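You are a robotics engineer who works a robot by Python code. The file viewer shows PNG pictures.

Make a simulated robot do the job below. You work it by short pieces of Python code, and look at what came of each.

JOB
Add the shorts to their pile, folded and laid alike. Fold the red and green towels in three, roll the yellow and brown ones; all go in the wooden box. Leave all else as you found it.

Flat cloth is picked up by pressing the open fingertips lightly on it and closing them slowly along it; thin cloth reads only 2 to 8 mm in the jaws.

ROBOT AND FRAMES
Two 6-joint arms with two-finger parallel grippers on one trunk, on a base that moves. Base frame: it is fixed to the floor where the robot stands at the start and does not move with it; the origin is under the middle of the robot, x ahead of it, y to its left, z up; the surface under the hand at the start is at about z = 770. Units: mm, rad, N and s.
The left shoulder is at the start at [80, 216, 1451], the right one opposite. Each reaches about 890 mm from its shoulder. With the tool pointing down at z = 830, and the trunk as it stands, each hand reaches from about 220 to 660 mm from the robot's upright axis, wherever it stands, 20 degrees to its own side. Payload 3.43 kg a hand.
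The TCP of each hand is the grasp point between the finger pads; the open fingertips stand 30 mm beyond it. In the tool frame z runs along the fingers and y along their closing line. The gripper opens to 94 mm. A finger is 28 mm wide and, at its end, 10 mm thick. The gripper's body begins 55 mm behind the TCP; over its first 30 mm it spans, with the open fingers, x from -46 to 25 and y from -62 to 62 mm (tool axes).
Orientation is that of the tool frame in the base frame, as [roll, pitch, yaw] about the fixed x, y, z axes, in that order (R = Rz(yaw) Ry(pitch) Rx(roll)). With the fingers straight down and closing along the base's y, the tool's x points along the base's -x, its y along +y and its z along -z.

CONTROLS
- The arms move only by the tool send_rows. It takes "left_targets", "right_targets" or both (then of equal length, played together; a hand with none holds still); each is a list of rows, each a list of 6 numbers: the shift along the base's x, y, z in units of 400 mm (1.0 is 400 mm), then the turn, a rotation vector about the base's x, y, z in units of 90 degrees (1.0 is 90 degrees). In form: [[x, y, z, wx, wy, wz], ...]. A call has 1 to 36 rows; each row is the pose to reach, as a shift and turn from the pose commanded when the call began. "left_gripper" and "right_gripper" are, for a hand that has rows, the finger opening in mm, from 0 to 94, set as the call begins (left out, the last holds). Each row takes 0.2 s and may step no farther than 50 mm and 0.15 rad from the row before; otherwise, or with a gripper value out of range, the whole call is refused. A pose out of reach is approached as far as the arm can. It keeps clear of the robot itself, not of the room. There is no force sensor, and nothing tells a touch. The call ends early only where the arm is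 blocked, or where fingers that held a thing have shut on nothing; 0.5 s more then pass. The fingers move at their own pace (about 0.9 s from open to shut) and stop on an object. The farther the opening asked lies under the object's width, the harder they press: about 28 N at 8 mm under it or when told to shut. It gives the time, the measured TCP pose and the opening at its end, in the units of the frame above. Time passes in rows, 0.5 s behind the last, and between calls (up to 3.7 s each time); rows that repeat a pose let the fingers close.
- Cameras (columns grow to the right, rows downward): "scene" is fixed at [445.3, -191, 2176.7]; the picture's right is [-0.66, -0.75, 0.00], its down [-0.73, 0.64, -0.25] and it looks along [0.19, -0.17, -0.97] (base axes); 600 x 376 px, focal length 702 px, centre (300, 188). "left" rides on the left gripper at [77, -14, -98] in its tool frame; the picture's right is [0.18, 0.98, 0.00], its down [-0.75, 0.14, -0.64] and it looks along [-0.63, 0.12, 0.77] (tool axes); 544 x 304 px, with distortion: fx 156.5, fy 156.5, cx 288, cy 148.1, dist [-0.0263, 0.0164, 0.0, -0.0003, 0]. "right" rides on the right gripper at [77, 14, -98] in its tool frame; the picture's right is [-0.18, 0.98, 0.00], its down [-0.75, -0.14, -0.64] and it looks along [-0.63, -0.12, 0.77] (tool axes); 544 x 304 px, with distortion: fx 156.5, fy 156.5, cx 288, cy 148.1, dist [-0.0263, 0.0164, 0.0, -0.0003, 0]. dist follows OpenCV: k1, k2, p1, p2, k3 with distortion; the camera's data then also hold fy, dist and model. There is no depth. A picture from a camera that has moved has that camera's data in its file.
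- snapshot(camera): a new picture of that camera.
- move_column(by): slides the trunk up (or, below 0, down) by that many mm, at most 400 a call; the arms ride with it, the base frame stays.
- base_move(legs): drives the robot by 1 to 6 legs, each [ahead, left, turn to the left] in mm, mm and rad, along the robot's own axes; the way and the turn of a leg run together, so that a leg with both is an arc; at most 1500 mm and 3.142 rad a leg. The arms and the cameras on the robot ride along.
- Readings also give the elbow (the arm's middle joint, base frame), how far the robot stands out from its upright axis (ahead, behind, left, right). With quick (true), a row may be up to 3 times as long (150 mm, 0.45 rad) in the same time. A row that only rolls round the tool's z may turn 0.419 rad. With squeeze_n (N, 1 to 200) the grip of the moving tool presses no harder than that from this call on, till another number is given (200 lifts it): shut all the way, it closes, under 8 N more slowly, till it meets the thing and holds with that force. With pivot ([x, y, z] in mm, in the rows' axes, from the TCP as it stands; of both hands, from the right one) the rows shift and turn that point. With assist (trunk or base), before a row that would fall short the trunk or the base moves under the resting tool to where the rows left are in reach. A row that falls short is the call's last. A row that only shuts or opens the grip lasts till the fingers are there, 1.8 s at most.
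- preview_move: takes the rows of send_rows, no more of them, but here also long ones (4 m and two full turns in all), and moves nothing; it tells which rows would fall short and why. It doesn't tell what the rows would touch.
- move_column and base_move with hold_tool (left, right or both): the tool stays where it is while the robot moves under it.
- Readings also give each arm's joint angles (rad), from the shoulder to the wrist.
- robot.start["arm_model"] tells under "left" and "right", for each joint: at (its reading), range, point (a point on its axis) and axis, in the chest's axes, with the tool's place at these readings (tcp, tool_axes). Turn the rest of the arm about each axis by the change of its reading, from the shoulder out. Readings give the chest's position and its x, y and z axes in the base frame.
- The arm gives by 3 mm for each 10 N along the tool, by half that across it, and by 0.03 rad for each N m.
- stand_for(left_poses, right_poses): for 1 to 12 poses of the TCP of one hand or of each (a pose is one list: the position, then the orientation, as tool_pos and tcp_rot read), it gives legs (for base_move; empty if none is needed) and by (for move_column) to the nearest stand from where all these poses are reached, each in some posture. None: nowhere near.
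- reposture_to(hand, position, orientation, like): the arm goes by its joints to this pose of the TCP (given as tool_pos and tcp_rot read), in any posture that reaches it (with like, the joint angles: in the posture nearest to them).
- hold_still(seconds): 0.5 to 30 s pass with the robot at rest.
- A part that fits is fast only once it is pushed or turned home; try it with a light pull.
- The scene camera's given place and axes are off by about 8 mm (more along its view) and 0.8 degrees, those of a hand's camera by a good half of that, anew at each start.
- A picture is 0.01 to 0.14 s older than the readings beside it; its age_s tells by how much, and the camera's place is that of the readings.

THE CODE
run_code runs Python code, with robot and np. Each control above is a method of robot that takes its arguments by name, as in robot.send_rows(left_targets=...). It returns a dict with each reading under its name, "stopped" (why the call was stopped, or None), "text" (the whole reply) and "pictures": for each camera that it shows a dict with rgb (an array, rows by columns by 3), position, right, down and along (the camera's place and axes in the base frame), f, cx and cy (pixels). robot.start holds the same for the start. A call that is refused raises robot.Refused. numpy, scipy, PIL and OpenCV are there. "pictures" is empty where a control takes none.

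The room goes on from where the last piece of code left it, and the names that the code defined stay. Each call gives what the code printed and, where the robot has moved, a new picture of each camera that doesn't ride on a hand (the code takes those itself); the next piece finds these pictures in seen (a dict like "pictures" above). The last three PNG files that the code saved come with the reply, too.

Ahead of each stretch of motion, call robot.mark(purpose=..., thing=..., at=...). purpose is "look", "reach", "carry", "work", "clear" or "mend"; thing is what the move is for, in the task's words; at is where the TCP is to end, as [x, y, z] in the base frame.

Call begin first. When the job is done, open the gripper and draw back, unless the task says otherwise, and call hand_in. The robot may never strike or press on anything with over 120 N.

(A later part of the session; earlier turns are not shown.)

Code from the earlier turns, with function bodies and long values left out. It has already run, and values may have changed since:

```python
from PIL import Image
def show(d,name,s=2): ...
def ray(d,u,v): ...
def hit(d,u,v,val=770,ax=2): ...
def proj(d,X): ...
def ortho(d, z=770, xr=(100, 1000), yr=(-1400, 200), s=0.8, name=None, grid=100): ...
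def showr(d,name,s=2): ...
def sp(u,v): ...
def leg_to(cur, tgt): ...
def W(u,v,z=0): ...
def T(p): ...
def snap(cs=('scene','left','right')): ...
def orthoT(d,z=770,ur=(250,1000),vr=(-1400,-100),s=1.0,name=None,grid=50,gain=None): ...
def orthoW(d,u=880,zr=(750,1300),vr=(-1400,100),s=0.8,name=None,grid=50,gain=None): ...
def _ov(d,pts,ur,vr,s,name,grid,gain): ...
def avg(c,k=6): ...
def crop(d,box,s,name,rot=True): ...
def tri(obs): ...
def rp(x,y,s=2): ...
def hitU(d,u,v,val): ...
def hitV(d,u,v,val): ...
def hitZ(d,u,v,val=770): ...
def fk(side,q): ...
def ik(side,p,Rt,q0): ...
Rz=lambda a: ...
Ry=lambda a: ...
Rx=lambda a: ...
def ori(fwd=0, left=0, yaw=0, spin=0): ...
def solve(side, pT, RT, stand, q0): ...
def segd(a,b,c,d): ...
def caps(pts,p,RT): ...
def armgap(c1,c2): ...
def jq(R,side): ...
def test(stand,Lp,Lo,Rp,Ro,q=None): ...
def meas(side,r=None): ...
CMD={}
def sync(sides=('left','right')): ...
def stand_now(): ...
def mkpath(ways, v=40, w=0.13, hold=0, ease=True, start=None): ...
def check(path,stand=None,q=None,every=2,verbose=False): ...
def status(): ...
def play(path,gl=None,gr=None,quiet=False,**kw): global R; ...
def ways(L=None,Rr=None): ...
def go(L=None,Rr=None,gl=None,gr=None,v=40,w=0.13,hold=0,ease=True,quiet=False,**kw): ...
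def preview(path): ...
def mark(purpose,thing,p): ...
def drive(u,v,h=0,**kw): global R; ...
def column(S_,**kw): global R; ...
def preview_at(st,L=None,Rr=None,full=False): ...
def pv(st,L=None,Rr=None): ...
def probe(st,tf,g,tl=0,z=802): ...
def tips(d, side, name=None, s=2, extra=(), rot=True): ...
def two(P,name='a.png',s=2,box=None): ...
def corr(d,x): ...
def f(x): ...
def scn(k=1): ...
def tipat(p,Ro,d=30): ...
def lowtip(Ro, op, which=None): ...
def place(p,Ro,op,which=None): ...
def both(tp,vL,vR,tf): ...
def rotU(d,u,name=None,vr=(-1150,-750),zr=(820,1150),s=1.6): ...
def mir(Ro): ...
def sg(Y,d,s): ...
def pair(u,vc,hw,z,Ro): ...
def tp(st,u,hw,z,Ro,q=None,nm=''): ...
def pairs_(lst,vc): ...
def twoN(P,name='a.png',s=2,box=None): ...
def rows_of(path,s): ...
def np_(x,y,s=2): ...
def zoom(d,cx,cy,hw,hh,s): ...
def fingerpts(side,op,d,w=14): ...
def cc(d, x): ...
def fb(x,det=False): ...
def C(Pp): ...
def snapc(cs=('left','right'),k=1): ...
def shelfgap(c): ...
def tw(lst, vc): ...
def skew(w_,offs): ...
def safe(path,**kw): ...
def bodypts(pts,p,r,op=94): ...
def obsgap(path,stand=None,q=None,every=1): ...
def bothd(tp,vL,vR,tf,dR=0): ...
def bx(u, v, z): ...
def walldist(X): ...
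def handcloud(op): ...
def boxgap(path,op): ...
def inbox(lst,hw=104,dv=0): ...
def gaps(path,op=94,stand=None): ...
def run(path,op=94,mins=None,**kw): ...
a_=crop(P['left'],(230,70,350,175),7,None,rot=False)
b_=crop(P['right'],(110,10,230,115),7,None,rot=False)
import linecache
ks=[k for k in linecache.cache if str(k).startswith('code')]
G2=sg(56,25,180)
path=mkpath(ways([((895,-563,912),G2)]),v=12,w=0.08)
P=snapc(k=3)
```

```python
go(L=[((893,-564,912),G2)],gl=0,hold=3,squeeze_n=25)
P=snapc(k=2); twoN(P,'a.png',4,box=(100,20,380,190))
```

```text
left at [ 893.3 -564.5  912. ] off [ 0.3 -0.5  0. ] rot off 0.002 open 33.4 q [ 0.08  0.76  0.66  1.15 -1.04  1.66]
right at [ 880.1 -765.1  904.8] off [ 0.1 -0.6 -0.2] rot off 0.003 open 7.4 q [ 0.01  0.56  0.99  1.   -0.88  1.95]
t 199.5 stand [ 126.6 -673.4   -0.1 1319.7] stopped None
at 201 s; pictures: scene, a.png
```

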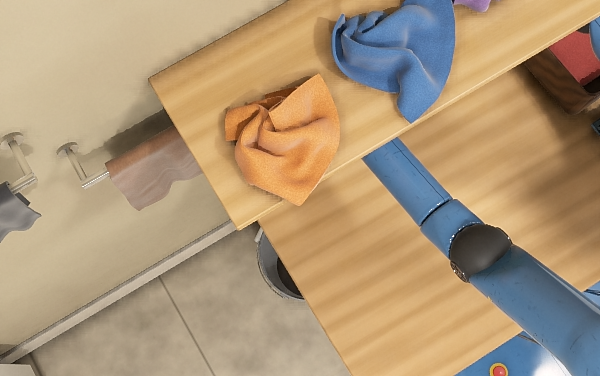

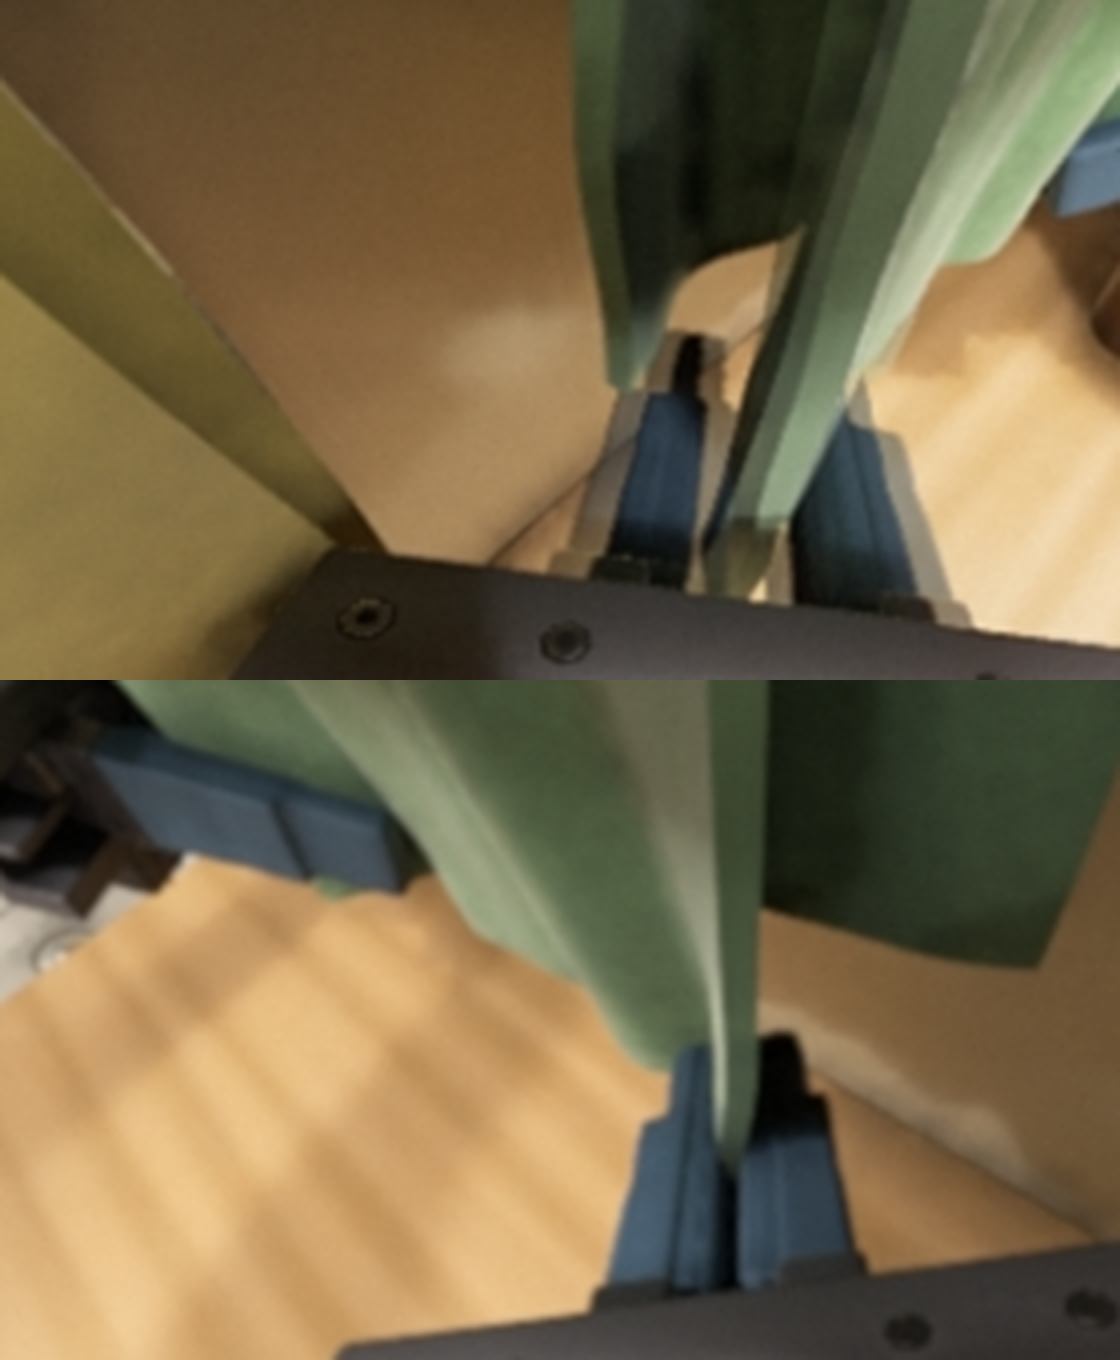

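```python
r_=robot.snapshot(camera='left'); print(r_['text'][:600])
P=snapc(k=2); twoN(P,'a.png',4,box=(100,20,380,190))
```

```text
taken
at 201 s; pictures: a.png
```

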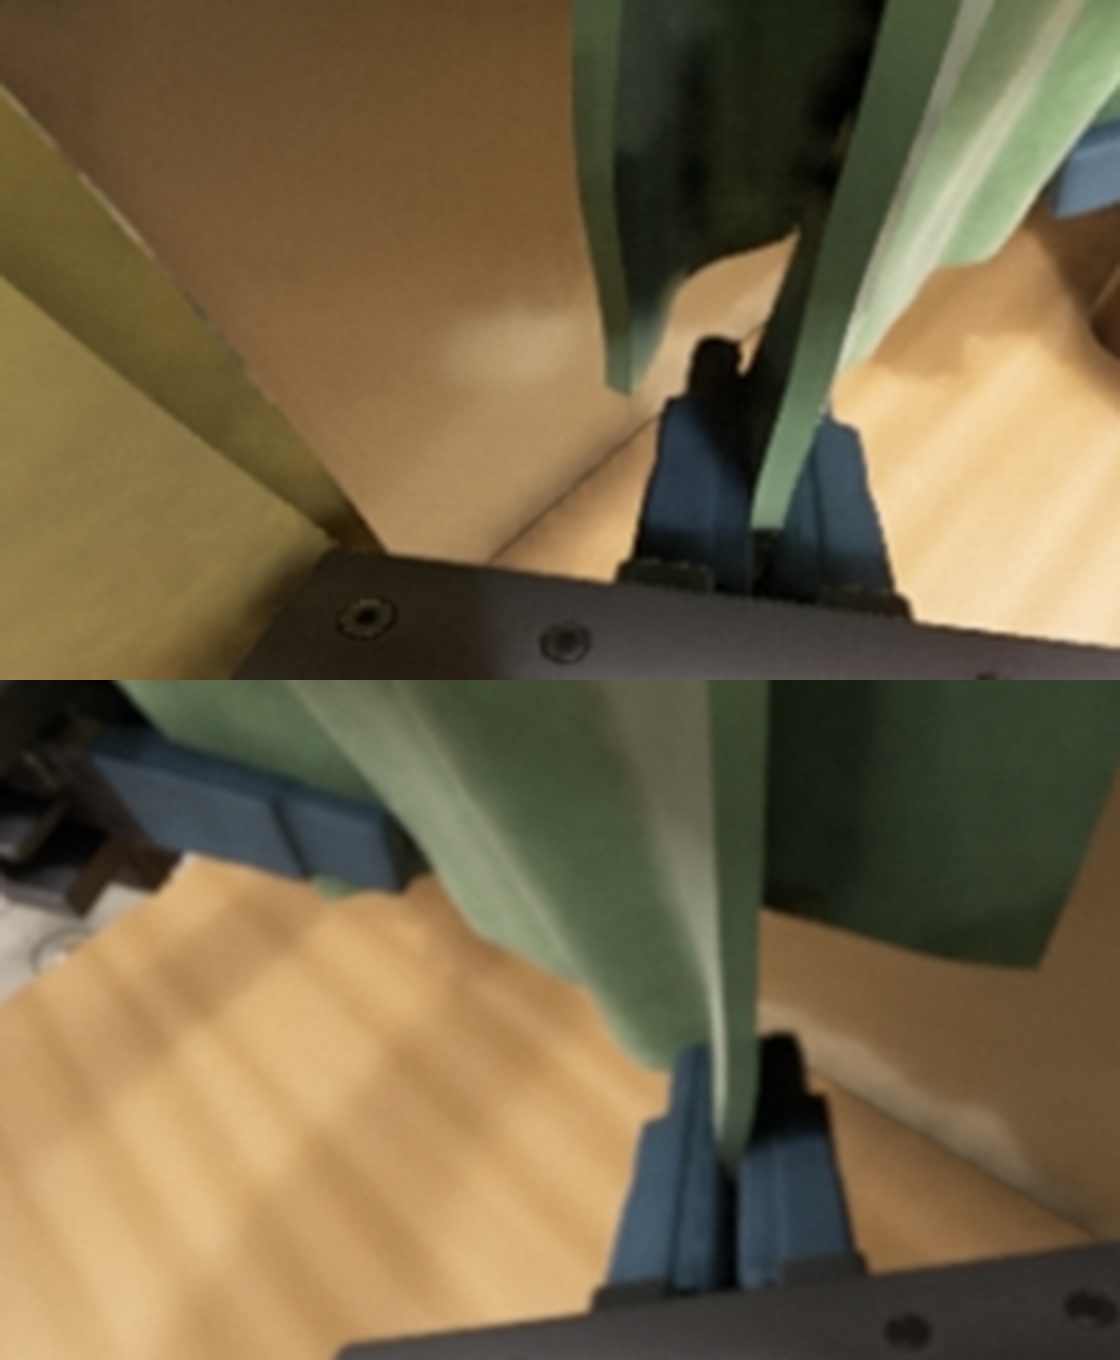

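```python
def toolhit(d,px,side,ax,val):
    p,r=meas(side); o=r.T@(T(d['position'])-p); dd=r.T@T(ray(d,*px)); t=(val-o[ax])/dd[ax]; return (o+t*dd).round(1)
print('L edge',toolhit(P['left'],(292,151),'left',0,14), 'R edge',toolhit(P['right'],(283,141),'right',0,14))
# bottom corner of left seen from the right camera
print('L corner',toolhit(P['right'],(100+330/4,20+(896-680)/4),'left',1,0))
print('L edge at top from right cam',toolhit(P['right'],(100+160/4,20+(735-680)/4),'left',1,0))
print([ (s_,tipat(CMD[s_][0],CMD[s_][1],-30).round()) for s_ in CMD])
a_=crop(P['right'],(90,0,230,100),7,'a.png',rot=False)
```

```text
L edge [ 14.    0.2 -31.5] R edge [ 14.    1.  -19.3]
L corner [-39.1   0.   -4.8]
L edge at top from right cam [ 10.3   0.  -34.1]
[('left', array([ 908., -587.,  899.])), ('right', array([ 899., -745.,  892.]))]
at 201 s; pictures: a.png
```

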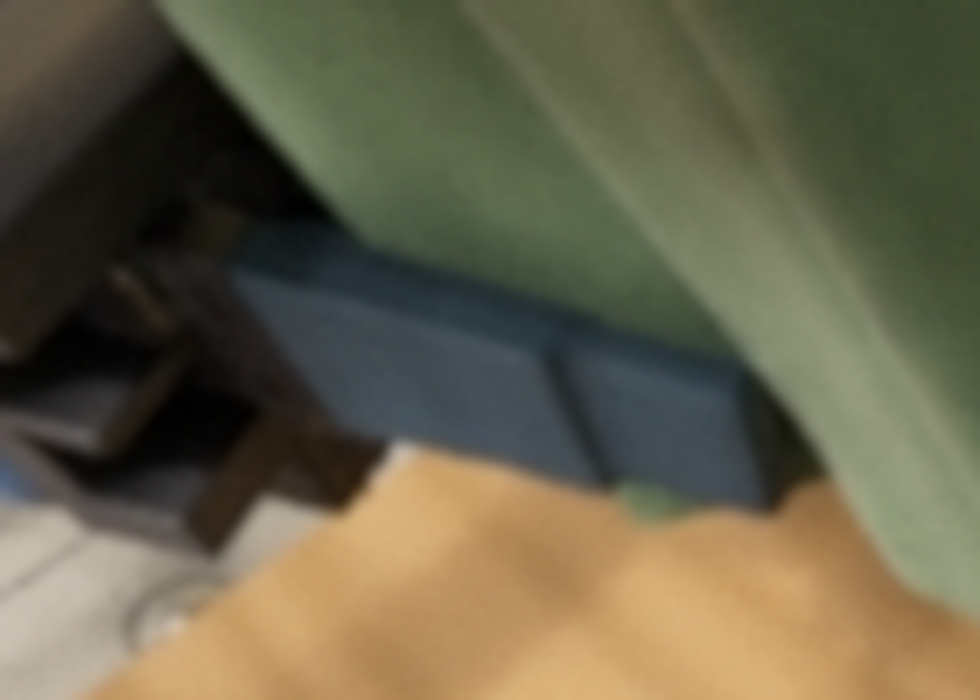

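```python
HW=82
wp=tw([(850,79,915,sg(50,24,180)),(760,80,955,sg(52,18,190)),(630,HW,1020,sg(58,10,195)),(600,HW,1130,sg(66,2,195)),(575,HW,1215,sg(74,-6,195))],-666)
path=mkpath(wp,v=35); qe=check(path); print(gaps(path,8)); preview(path)
for ur in(0,30,55):
    st=(ur,-560,0,1319.7); du=ur-126.6
    start={s_:(wp[s_][-1][0]+[du,-560+673.4,0],wp[s_][-1][1]) for s_ in wp}
    wl=tw([(392,HW,1160,sg(78,-2,198)),(390,HW,1115,sg(78,3,203)),(430,HW,1075,sg(76,8,208)),(545,HW,975,sg(74,20,220)),(680,HW,840,sg(76,36,240)),(655,HW,830,sg(86,38,250)),(615,HW,820,sg(96,41,257)),(590,HW,810,sg(102,43,262))],-560)
    pl=mkpath(wl,v=26,start=start); print(ur); check(pl,stand=st,q=qe,every=3)
print(gaps(pl,8))
```

```text
rows 16 {'e': 0.0, 'm': 0.24, 'gap': 122.26, 'shelf': 45.84, 'dq': 0.24, 'low': 900.71} end q [ 0.31  0.15  2.31  1.66 -1.51  2.72] [ 0.27  0.14  2.32  1.63 -1.48  2.72]
{'box': (15, 'r', 0), 'shelf': (34, 'r', 5), 'table': (123, 'r', 0), 'pile': (128, 'r', 7), 'wall': (63, 'l', 0), 'rail': (50, 'l', 0)}
every row is in reach
0
rows 25 {'e': 0.0, 'm': 0.21, 'gap': 128.31, 'shelf': 107.48, 'dq': 0.15, 'low': 880.13} end q [ 0.06  0.6   0.86  0.79 -1.69  2.73] [ 0.06  0.6   0.86  0.79 -1.69  2.73]
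30
rows 26 {'e': 0.0, 'm': 0.11, 'gap': 128.31, 'shelf': 101.93, 'dq': 0.13, 'low': 880.13} end q [ 0.07  0.48  1.06  0.8  -1.75  2.79] [ 0.07  0.48  1.06  0.8  -1.75  2.79]
55
rows 27 {'e': 0.0, 'm': 0.04, 'gap': 128.31, 'shelf': 104.58, 'dq': 0.12, 'low': 880.13} end q [ 0.07  0.4   1.2   0.8  -1.79  2.83] [ 0.07  0.4   1.2   0.8  -1.79  2.83]
{'box': (47, 'r', 23), 'shelf': (91, 'l', 16), 'table': (48, 'l', 26), 'pile': (85, 'r', 23), 'wall': (206, 'l', 22), 'rail': (185, 'r', 21)}
at 201 s; pictures: scene
```

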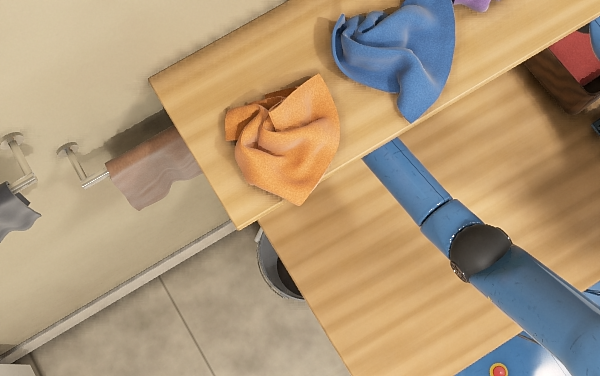

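```python
wp=tw([(850,79,915,sg(50,24,180)),(760,80,955,sg(52,18,190)),(635,HW,1025,sg(60,10,195)),(565,HW,1100,sg(72,3,196)),(530,HW,1150,sg(79,-2,197))],-666)
path=mkpath(wp,v=35); qe=check(path)
mark('carry','green towel',wp['left'][-1][0])
run(path,8,gl=0,gr=0,squeeze_n=25)
mark('carry','green towel',wp['left'][-1][0]+[-110,106,0])
drive(17,-567,0)
P=snapc(); twoN(P,'a.png',2)
Sx=scn(2); crop(Sx,(300,0,600,376),3,'b.png',rot=False)
```

```text
rows 15 {'e': 0.0, 'm': 0.25, 'gap': 122.24, 'shelf': 39.19, 'dq': 0.24, 'low': 900.93} end q [ 0.36 -0.    2.3   1.71 -1.67  2.61] [ 0.31 -0.01  2.32  1.68 -1.64  2.61]
{'box': (15, 'r', 0), 'shelf': (30, 'r', 6), 'table': (123, 'r', 0), 'pile': (132, 'r', 4), 'wall': (62, 'l', 0), 'rail': (50, 'l', 0)}
left at [ 523.7 -555.4 1149. ] off [-0.5 -0.8  0. ] rot off 0.005 open 7.4 q [ 0.36 -0.    2.31  1.7  -1.67  2.61]
right at [ 523.6 -776.9 1148.9] off [-0.7  0.5 -0.1] rot off 0.005 open 7.4 q [ 0.31 -0.01  2.32  1.68 -1.64  2.61]
t 204.0 stand [ 126.5 -673.5   -0.1 1319.7] stopped None
left at [ 413.2 -449.3 1148.9] off [0. 0. 0.] rot off 0.000 open 7.4 q [ 0.36 -0.    2.31  1.7  -1.67  2.61]
right at [ 412.8 -671.  1149.1] off [0. 0. 0.] rot off 0.000 open 7.4 q [ 0.31 -0.01  2.32  1.68 -1.64  2.61]
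t 206.4 stand [  15.2 -566.6   -0.1 1319.7] stopped None
at 208 s; pictures: scene, a.png, b.png
```

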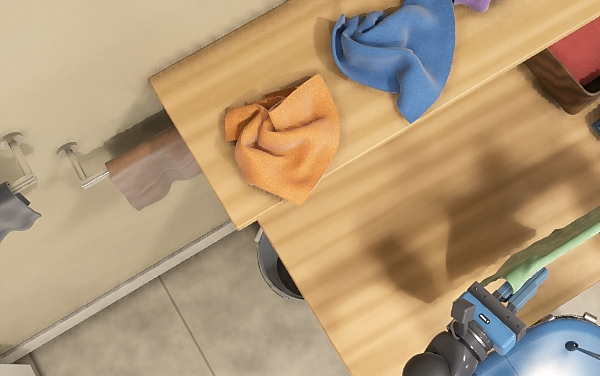

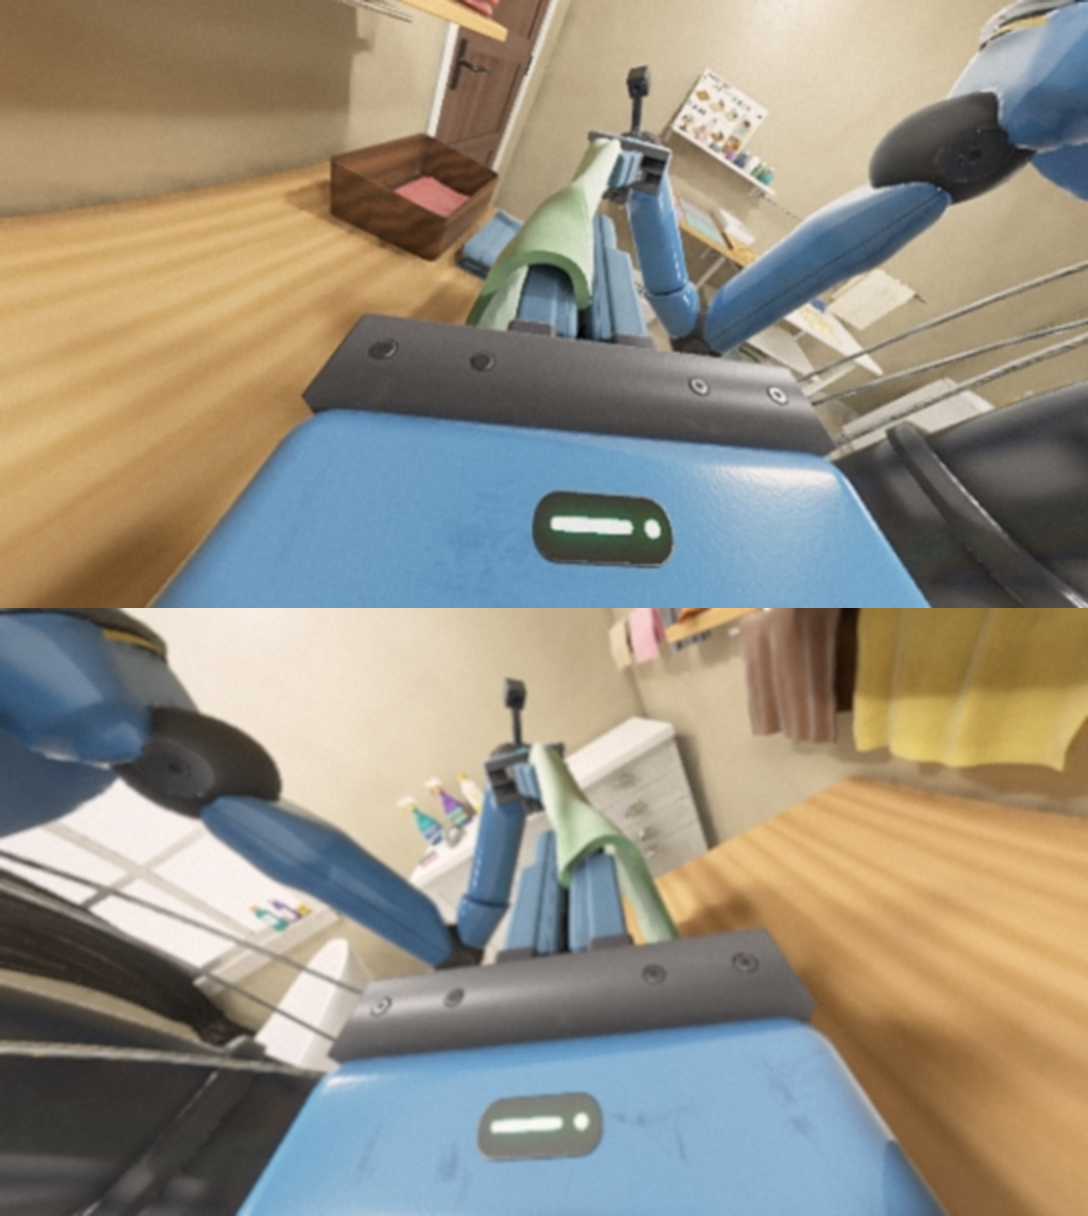

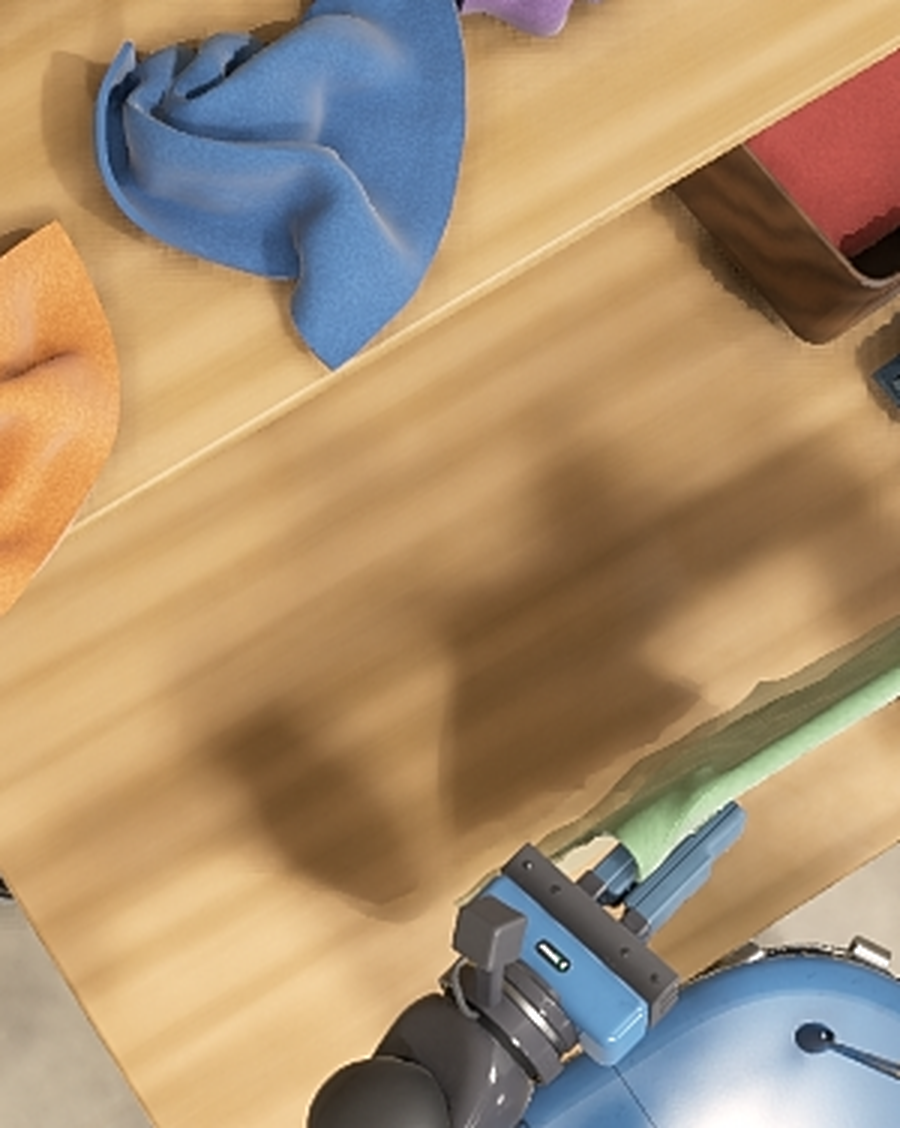

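```python
VC=-560
wl=tw([(402,HW,1118,sg(78,3,203)),(436,HW,1075,sg(76,8,208)),(548,HW,975,sg(74,20,220)),(640,HW,885,sg(75,30,233))],VC)
path=mkpath(wl,v=26); check(path)
mark('work','green towel',wl['left'][-1][0])
run(path,8)
P=snapc(); twoN(P,'a.png',2)
Sx=scn(2); orthoT(Sx,z=772,ur=(330,780),vr=(-800,-330),s=2,name='b.png',grid=25);
```

```text
rows 16 {'e': 0.0, 'm': 0.22, 'gap': 130.73, 'shelf': 103.48, 'dq': 0.1, 'low': 900.71} end q [ 0.14  0.41  1.28  1.04 -1.53  2.66] [ 0.11  0.4   1.29  1.03 -1.5   2.67]
{'box': (65, 'r', 15), 'shelf': (91, 'l', 11), 'table': (91, 'r', 15), 'pile': (99, 'r', 15), 'wall': (258, 'r', 15), 'rail': (205, 'r', 15)}
left at [ 633.2 -453.1  899.7] off [-0.1 -0.2 -0.3] rot off 0.002 open 7.4 q [ 0.14  0.4   1.29  1.04 -1.53  2.66]
right at [ 633.5 -667.6  899.5] off [ 0.2 -0.5 -0.5] rot off 0.003 open 7.0 q [ 0.11  0.4   1.29  1.03 -1.5   2.67]
t 212.9 stand [  15.8 -567.1   -0.1 1319.7] stopped None
at 213 s; pictures: scene, a.png, b.png
```

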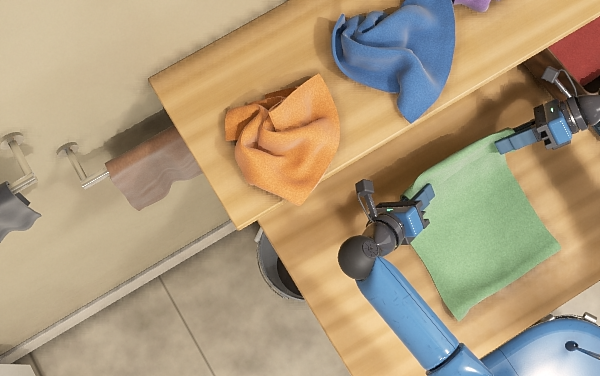

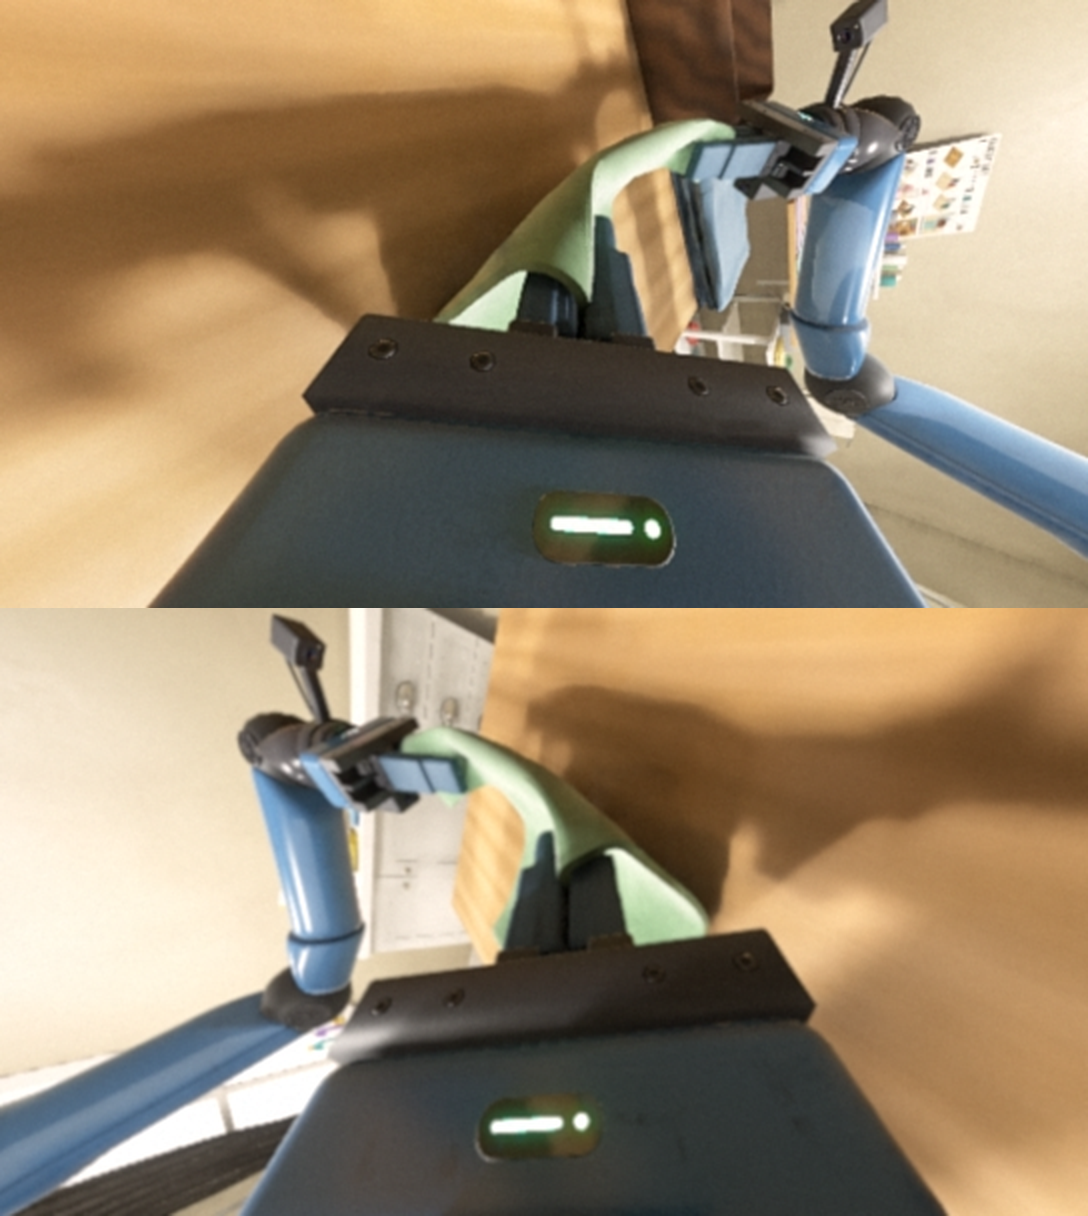

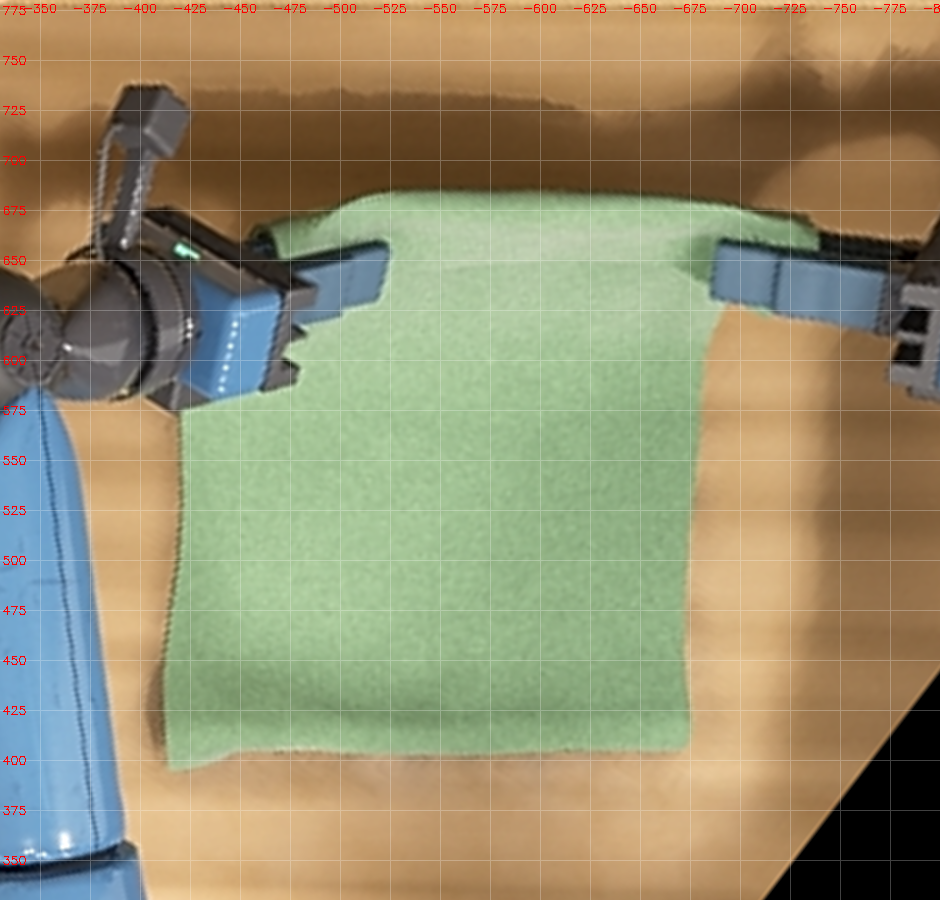

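```python
Sx=scn(6); orthoT(Sx,z=772,ur=(370,520),vr=(-720,-380),s=4,name='b.png',grid=1000);
crop(Sx,(420,220,580,335),8,'a.png',rot=False);
```

```text
at 213 s; pictures: b.png, a.png
```

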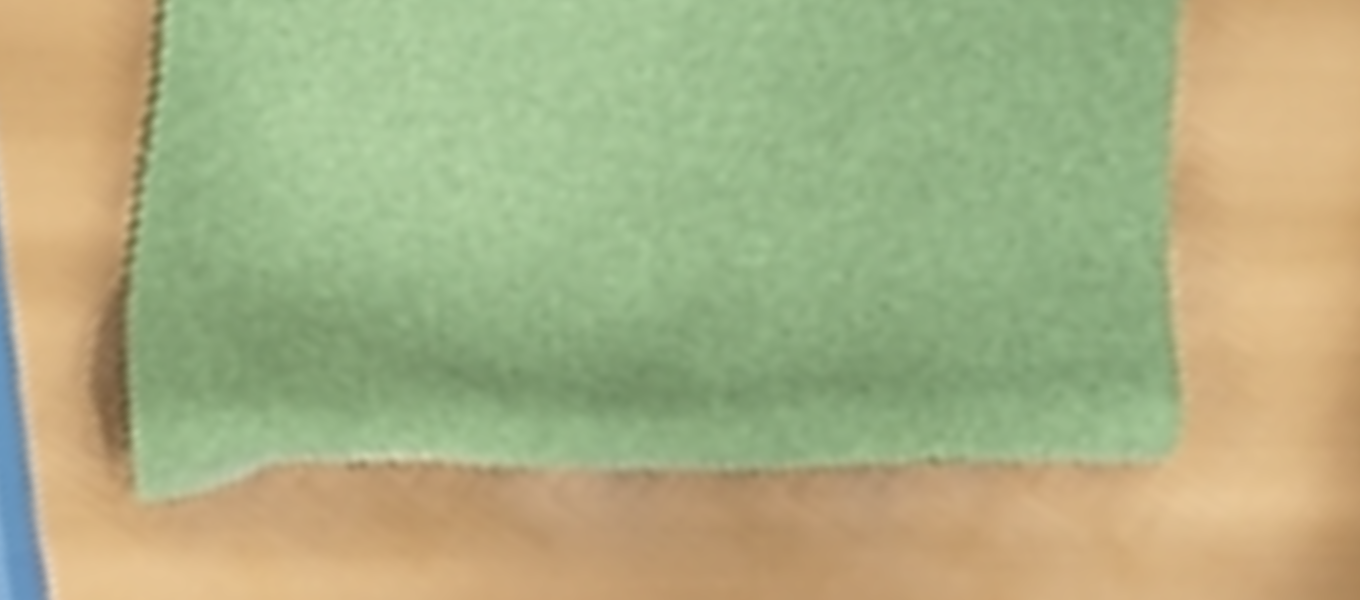

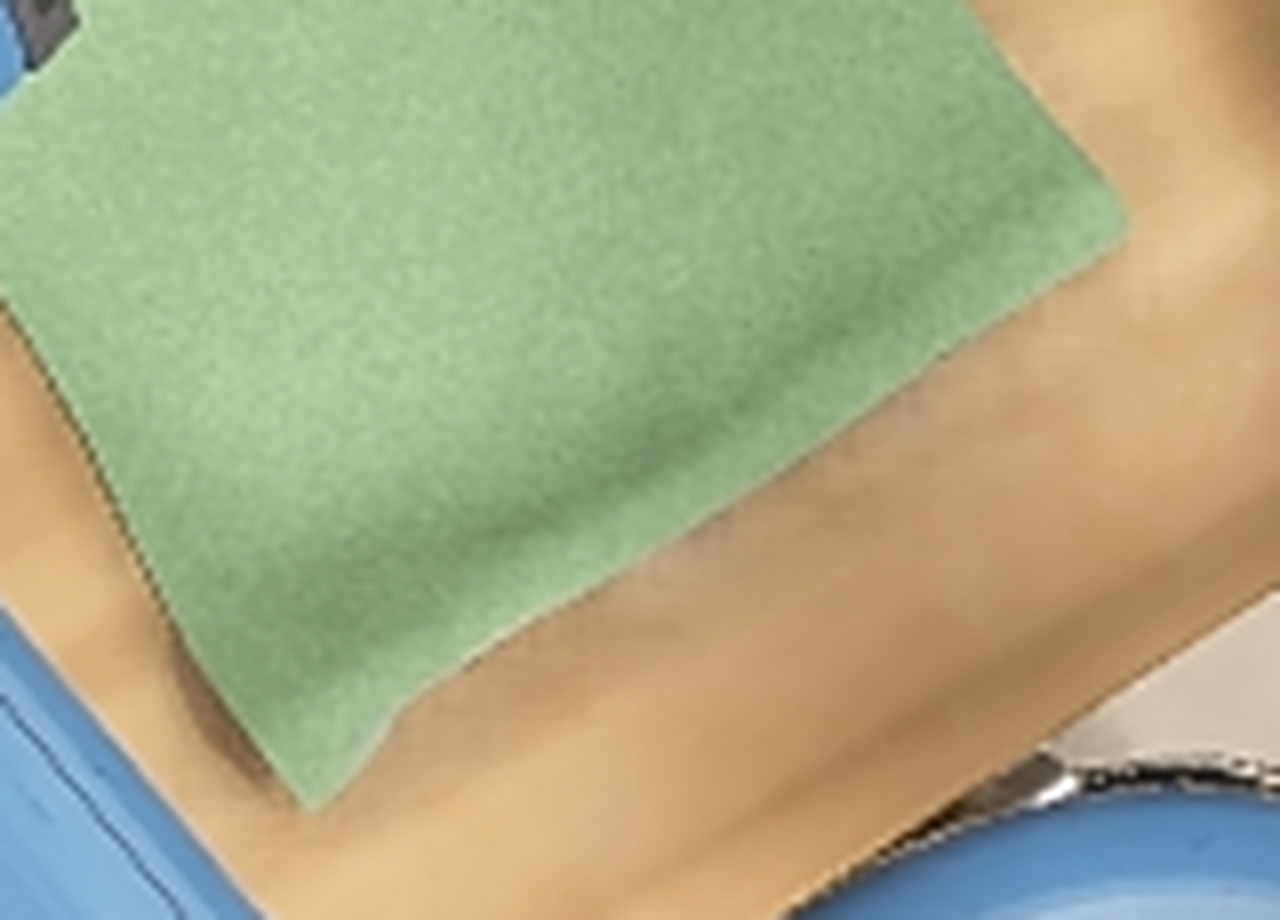

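```python
VC=-556
wl=tw([(700,HW,880,sg(66,30,228)),(748,HW,876,sg(56,30,220))],VC)
path=mkpath(wl,v=22); check(path)
mark('work','green towel',wl['left'][-1][0])
run(path,8)
P=snapc(); twoN(P,'a.png',2)
Sx=scn(3); orthoT(Sx,z=772,ur=(330,780),vr=(-800,-330),s=2,name='b.png',grid=25);
```

```text
rows 7 {'e': 0.0, 'm': 0.33, 'gap': 128.36, 'shelf': 113.83, 'dq': 0.08, 'low': 948.55} end q [ 0.09  0.56  1.01  0.99 -1.13  2.54] [ 0.04  0.55  1.01  0.98 -1.1   2.56]
{'box': (65, 'r', 1), 'shelf': (117, 'r', 6), 'table': (83, 'l', 6), 'pile': (100, 'r', 0), 'wall': (194, 'l', 6), 'rail': (147, 'l', 6)}
left at [ 734.  -452.9  891.2] off [ 0.5 -0.4  0.2] rot off 0.003 open 7.4 q [ 0.09  0.56  1.02  0.98 -1.13  2.54]
right at [ 734.2 -659.7  891.1] off [ 0.8 -0.1  0.1] rot off 0.003 open 7.0 q [ 0.04  0.56  1.01  0.98 -1.1   2.57]
t 215.3 stand [  15.8 -566.9   -0.1 1319.7] stopped None
at 215 s; pictures: scene, a.png, b.png
```

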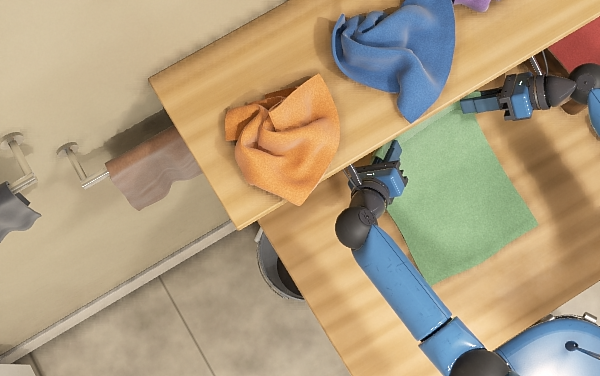

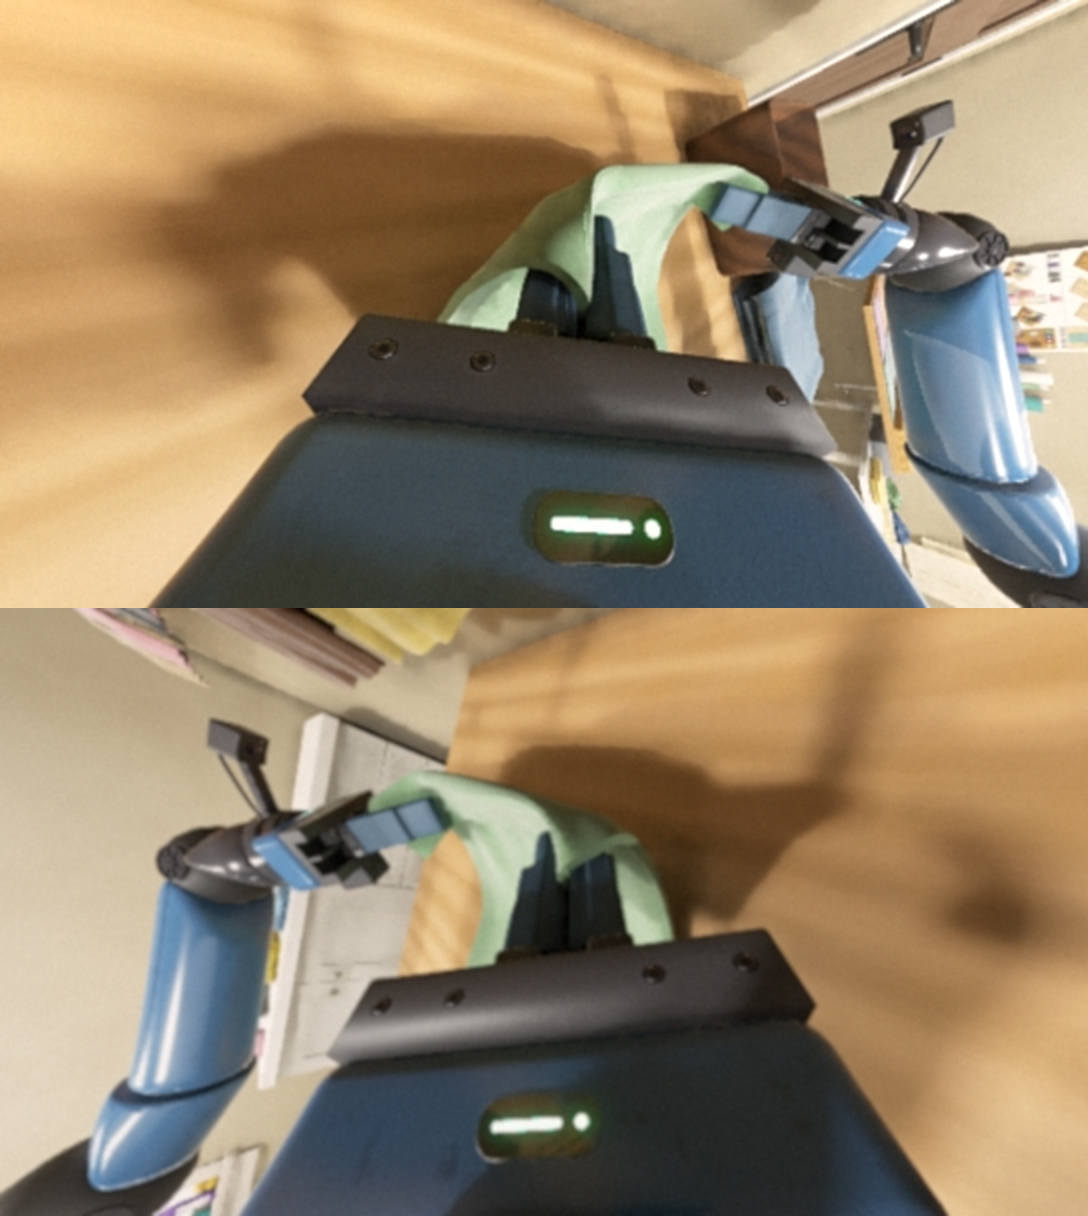

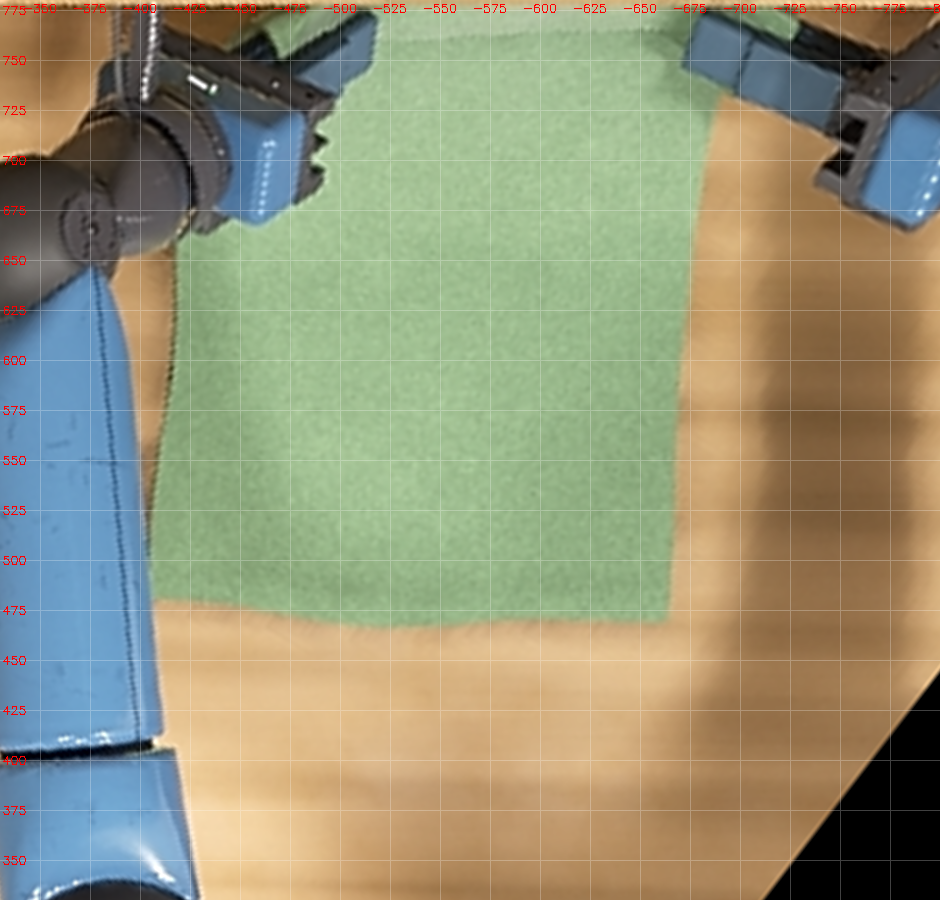

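```python
def twv(lst):
    # rows: (tip u, tip centre v, half width, tip z, left orientation, skew: left further than right)
    L=[];Rr=[]
    for u,vc,hw,z,Ro,sk in lst:
        p=tipat((u,hw,z),Ro); L.append((p+[sk/2,vc,0],Ro)); Rr.append((p*[1,-1,1]+[-sk/2,vc,0],mir(Ro)))
    return ways(L,Rr)
wl=twv([(752,-559,HW,850,sg(66,33,232),4),(750,-560,HW,830,sg(78,36,243),9),(722,-557,HW,829,sg(88,38,251),14),(686,-554,HW,820,sg(97,41,258),17),(661,-552,HW,811,sg(102,43,262),18)])
pl=mkpath(wl,v=20,w=0.11); check(pl,stand=(132,-563,0,1319.7)); print(gaps(pl,8))
mark('work','green towel',CMD['left'][0])
drive(132,-563,0,hold_tool='both')
pl=mkpath(wl,v=20,w=0.11)
mark('work','green towel',wl['left'][-1][0])
run(pl,8)
P=snapc(); twoN(P,'a.png',2)
Sx=scn(3); orthoT(Sx,z=775,ur=(400,780),vr=(-760,-330),s=2,name='b.png',grid=25);
```

```text
rows 10 {'e': 0.0, 'm': 0.14, 'gap': 128.75, 'shelf': 115.16, 'dq': 0.25, 'low': 881.13} end q [ 0.09  0.41  1.18  0.8  -1.8   2.81] [ 0.05  0.35  1.28  0.81 -1.8   2.86]
{'box': (40, 'r', 3), 'shelf': (118, 'l', 0), 'table': (48, 'l', 3), 'pile': (100, 'r', 9), 'wall': (127, 'l', 4), 'rail': (140, 'l', 1)}
left at [ 731.4 -452.5  891.7] off [0. 0. 0.] rot off 0.000 open 7.4 q [ 0.1   0.19  1.57  0.92 -1.25  2.7 ]
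right at [ 731.8 -659.3  891.1] off [0. 0. 0.] rot off 0.000 open 7.0 q [ 0.07  0.19  1.57  0.92 -1.23  2.72]
t 218.4 stand [ 129.6 -562.9    0.  1319.7] stopped None
{'box': (40, 'r', 3), 'shelf': (118, 'l', 0), 'table': (49, 'r', 3), 'pile': (100, 'r', 9), 'wall': (127, 'l', 4), 'rail': (140, 'l', 1)}
left at [ 674.8 -448.3  830.8] off [ 0.3  0.3 -0.7] rot off 0.003 open 7.4 q [ 0.09  0.42  1.17  0.8  -1.8   2.81]
right at [ 656.5 -655.6  830.8] off [-0.  -0.2 -0.7] rot off 0.006 open 7.0 q [ 0.05  0.35  1.26  0.81 -1.8   2.86]
t 220.9 stand [ 130.3 -563.     0.  1319.7] stopped None
at 221 s; pictures: scene, a.png, b.png
```

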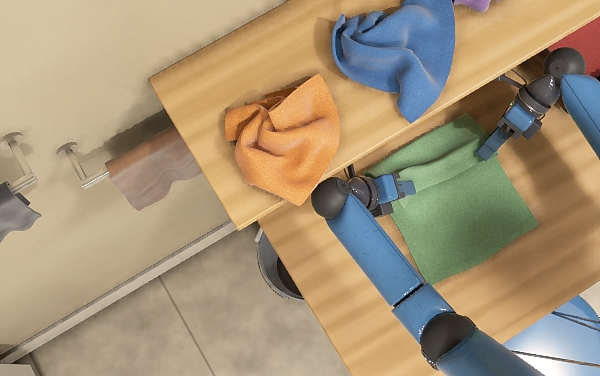

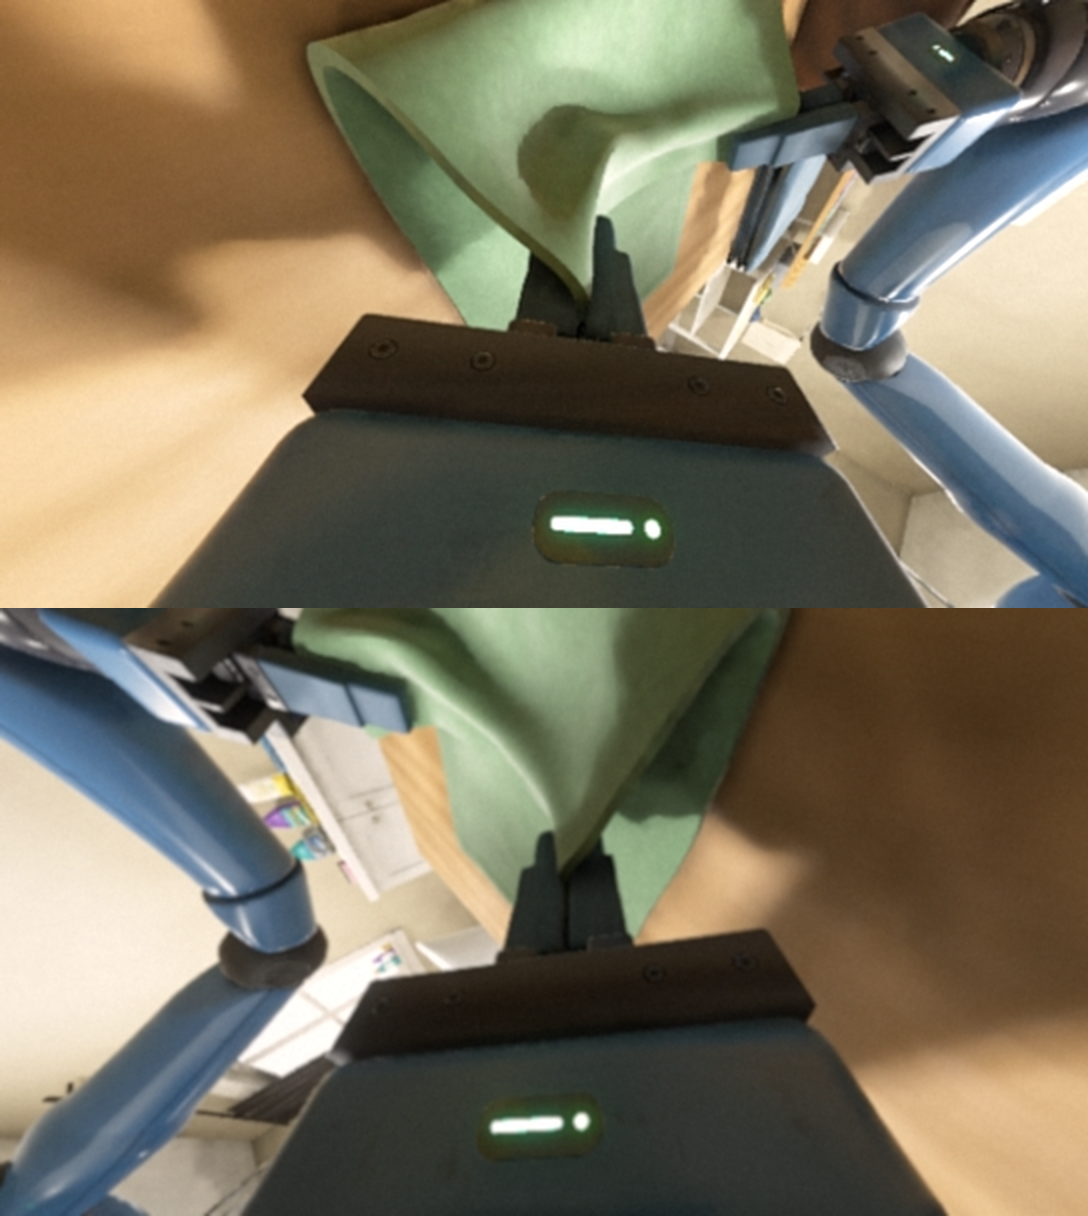

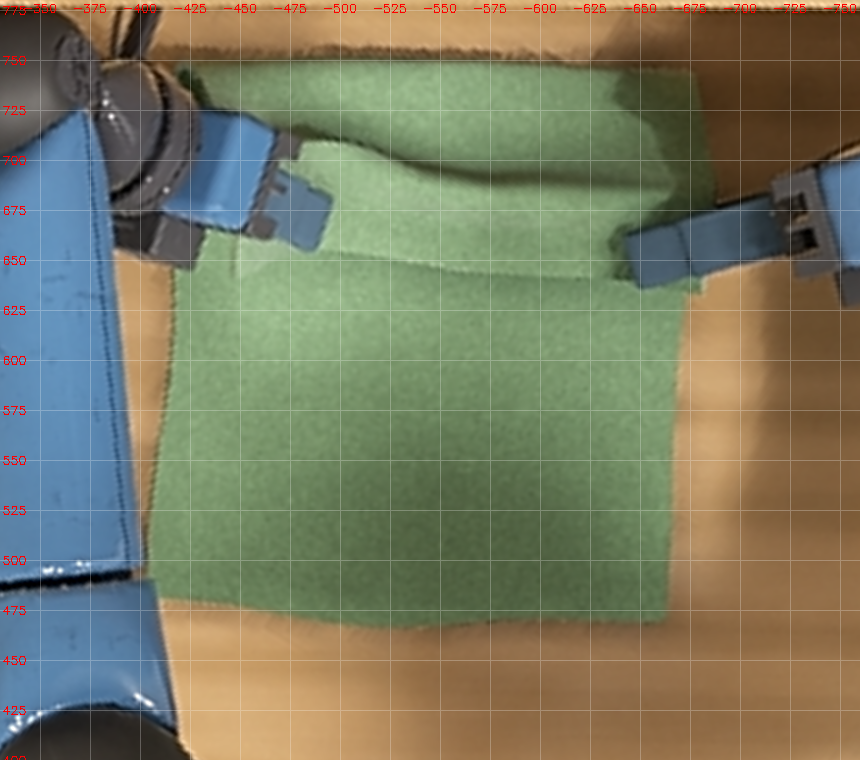

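```python
wl=twv([(638,-550,HW,807,sg(102,43,262),11)])
pl=mkpath(wl,v=14)
mark('work','green towel',wl['left'][-1][0])
run(pl,8,quiet=True)
wl=twv([(633,-550,94,815,sg(102,44,262),11),(626,-549,122,845,sg(98,45,258),10),(612,-548,138,876,sg(85,49,245),6)])
pl=mkpath(wl,v=14,ease=False); pl={s_:[(CMD[s_][0]+[0,0,1],CMD[s_][1])]+pl[s_] for s_ in pl}
st0={s_:pl[s_][-1] for s_ in pl}
vL,vR=-426,-644
o1=ori(spin=105,left=-25,fwd=22);o2=ori(spin=10,left=-8,fwd=16)
L=[((565,-400,905),o1),((525,-418,875),o2),((497,vL,834),ori(spin=-90,fwd=2))]
Rr=[((560,-690,905),mir(o1)),((517,-655,875),mir(o2)),((487,vR,834),ori(spin=90,fwd=2))]
p2=mkpath(ways(L,Rr),w=0.145,start=st0)
full={s_:pl[s_]+p2[s_] for s_ in pl}; check(full); print(gaps(full,38)); print(len(pl['left']),len(p2['left']))
Sx=scn(3); orthoT(Sx,z=775,ur=(400,780),vr=(-760,-330),s=2,name='b.png',grid=25);
```

```text
{'box': (54, 'r', 2), 'shelf': (132, 'r', 0), 'table': (45, 'l', 3), 'pile': (95, 'r', 3), 'wall': (173, 'l', 0), 'rail': (184, 'l', 0)}
rows 43 {'e': 0.0, 'm': 0.06, 'gap': 109.28, 'shelf': 76.99, 'dq': 0.14, 'low': 878.13} end q [-0.28 -0.15  2.1  -0.01 -1.92 -1.3 ] [-0.46 -0.12  2.07 -0.02 -1.92 -1.11]
{'box': (43, 'r', 4), 'shelf': (80, 'l', 7), 'table': (46, 'l', 0), 'pile': (82, 'r', 5), 'wall': (194, 'l', 0), 'rail': (189, 'l', 5)}
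9 34
at 222 s; pictures: scene, b.png
```

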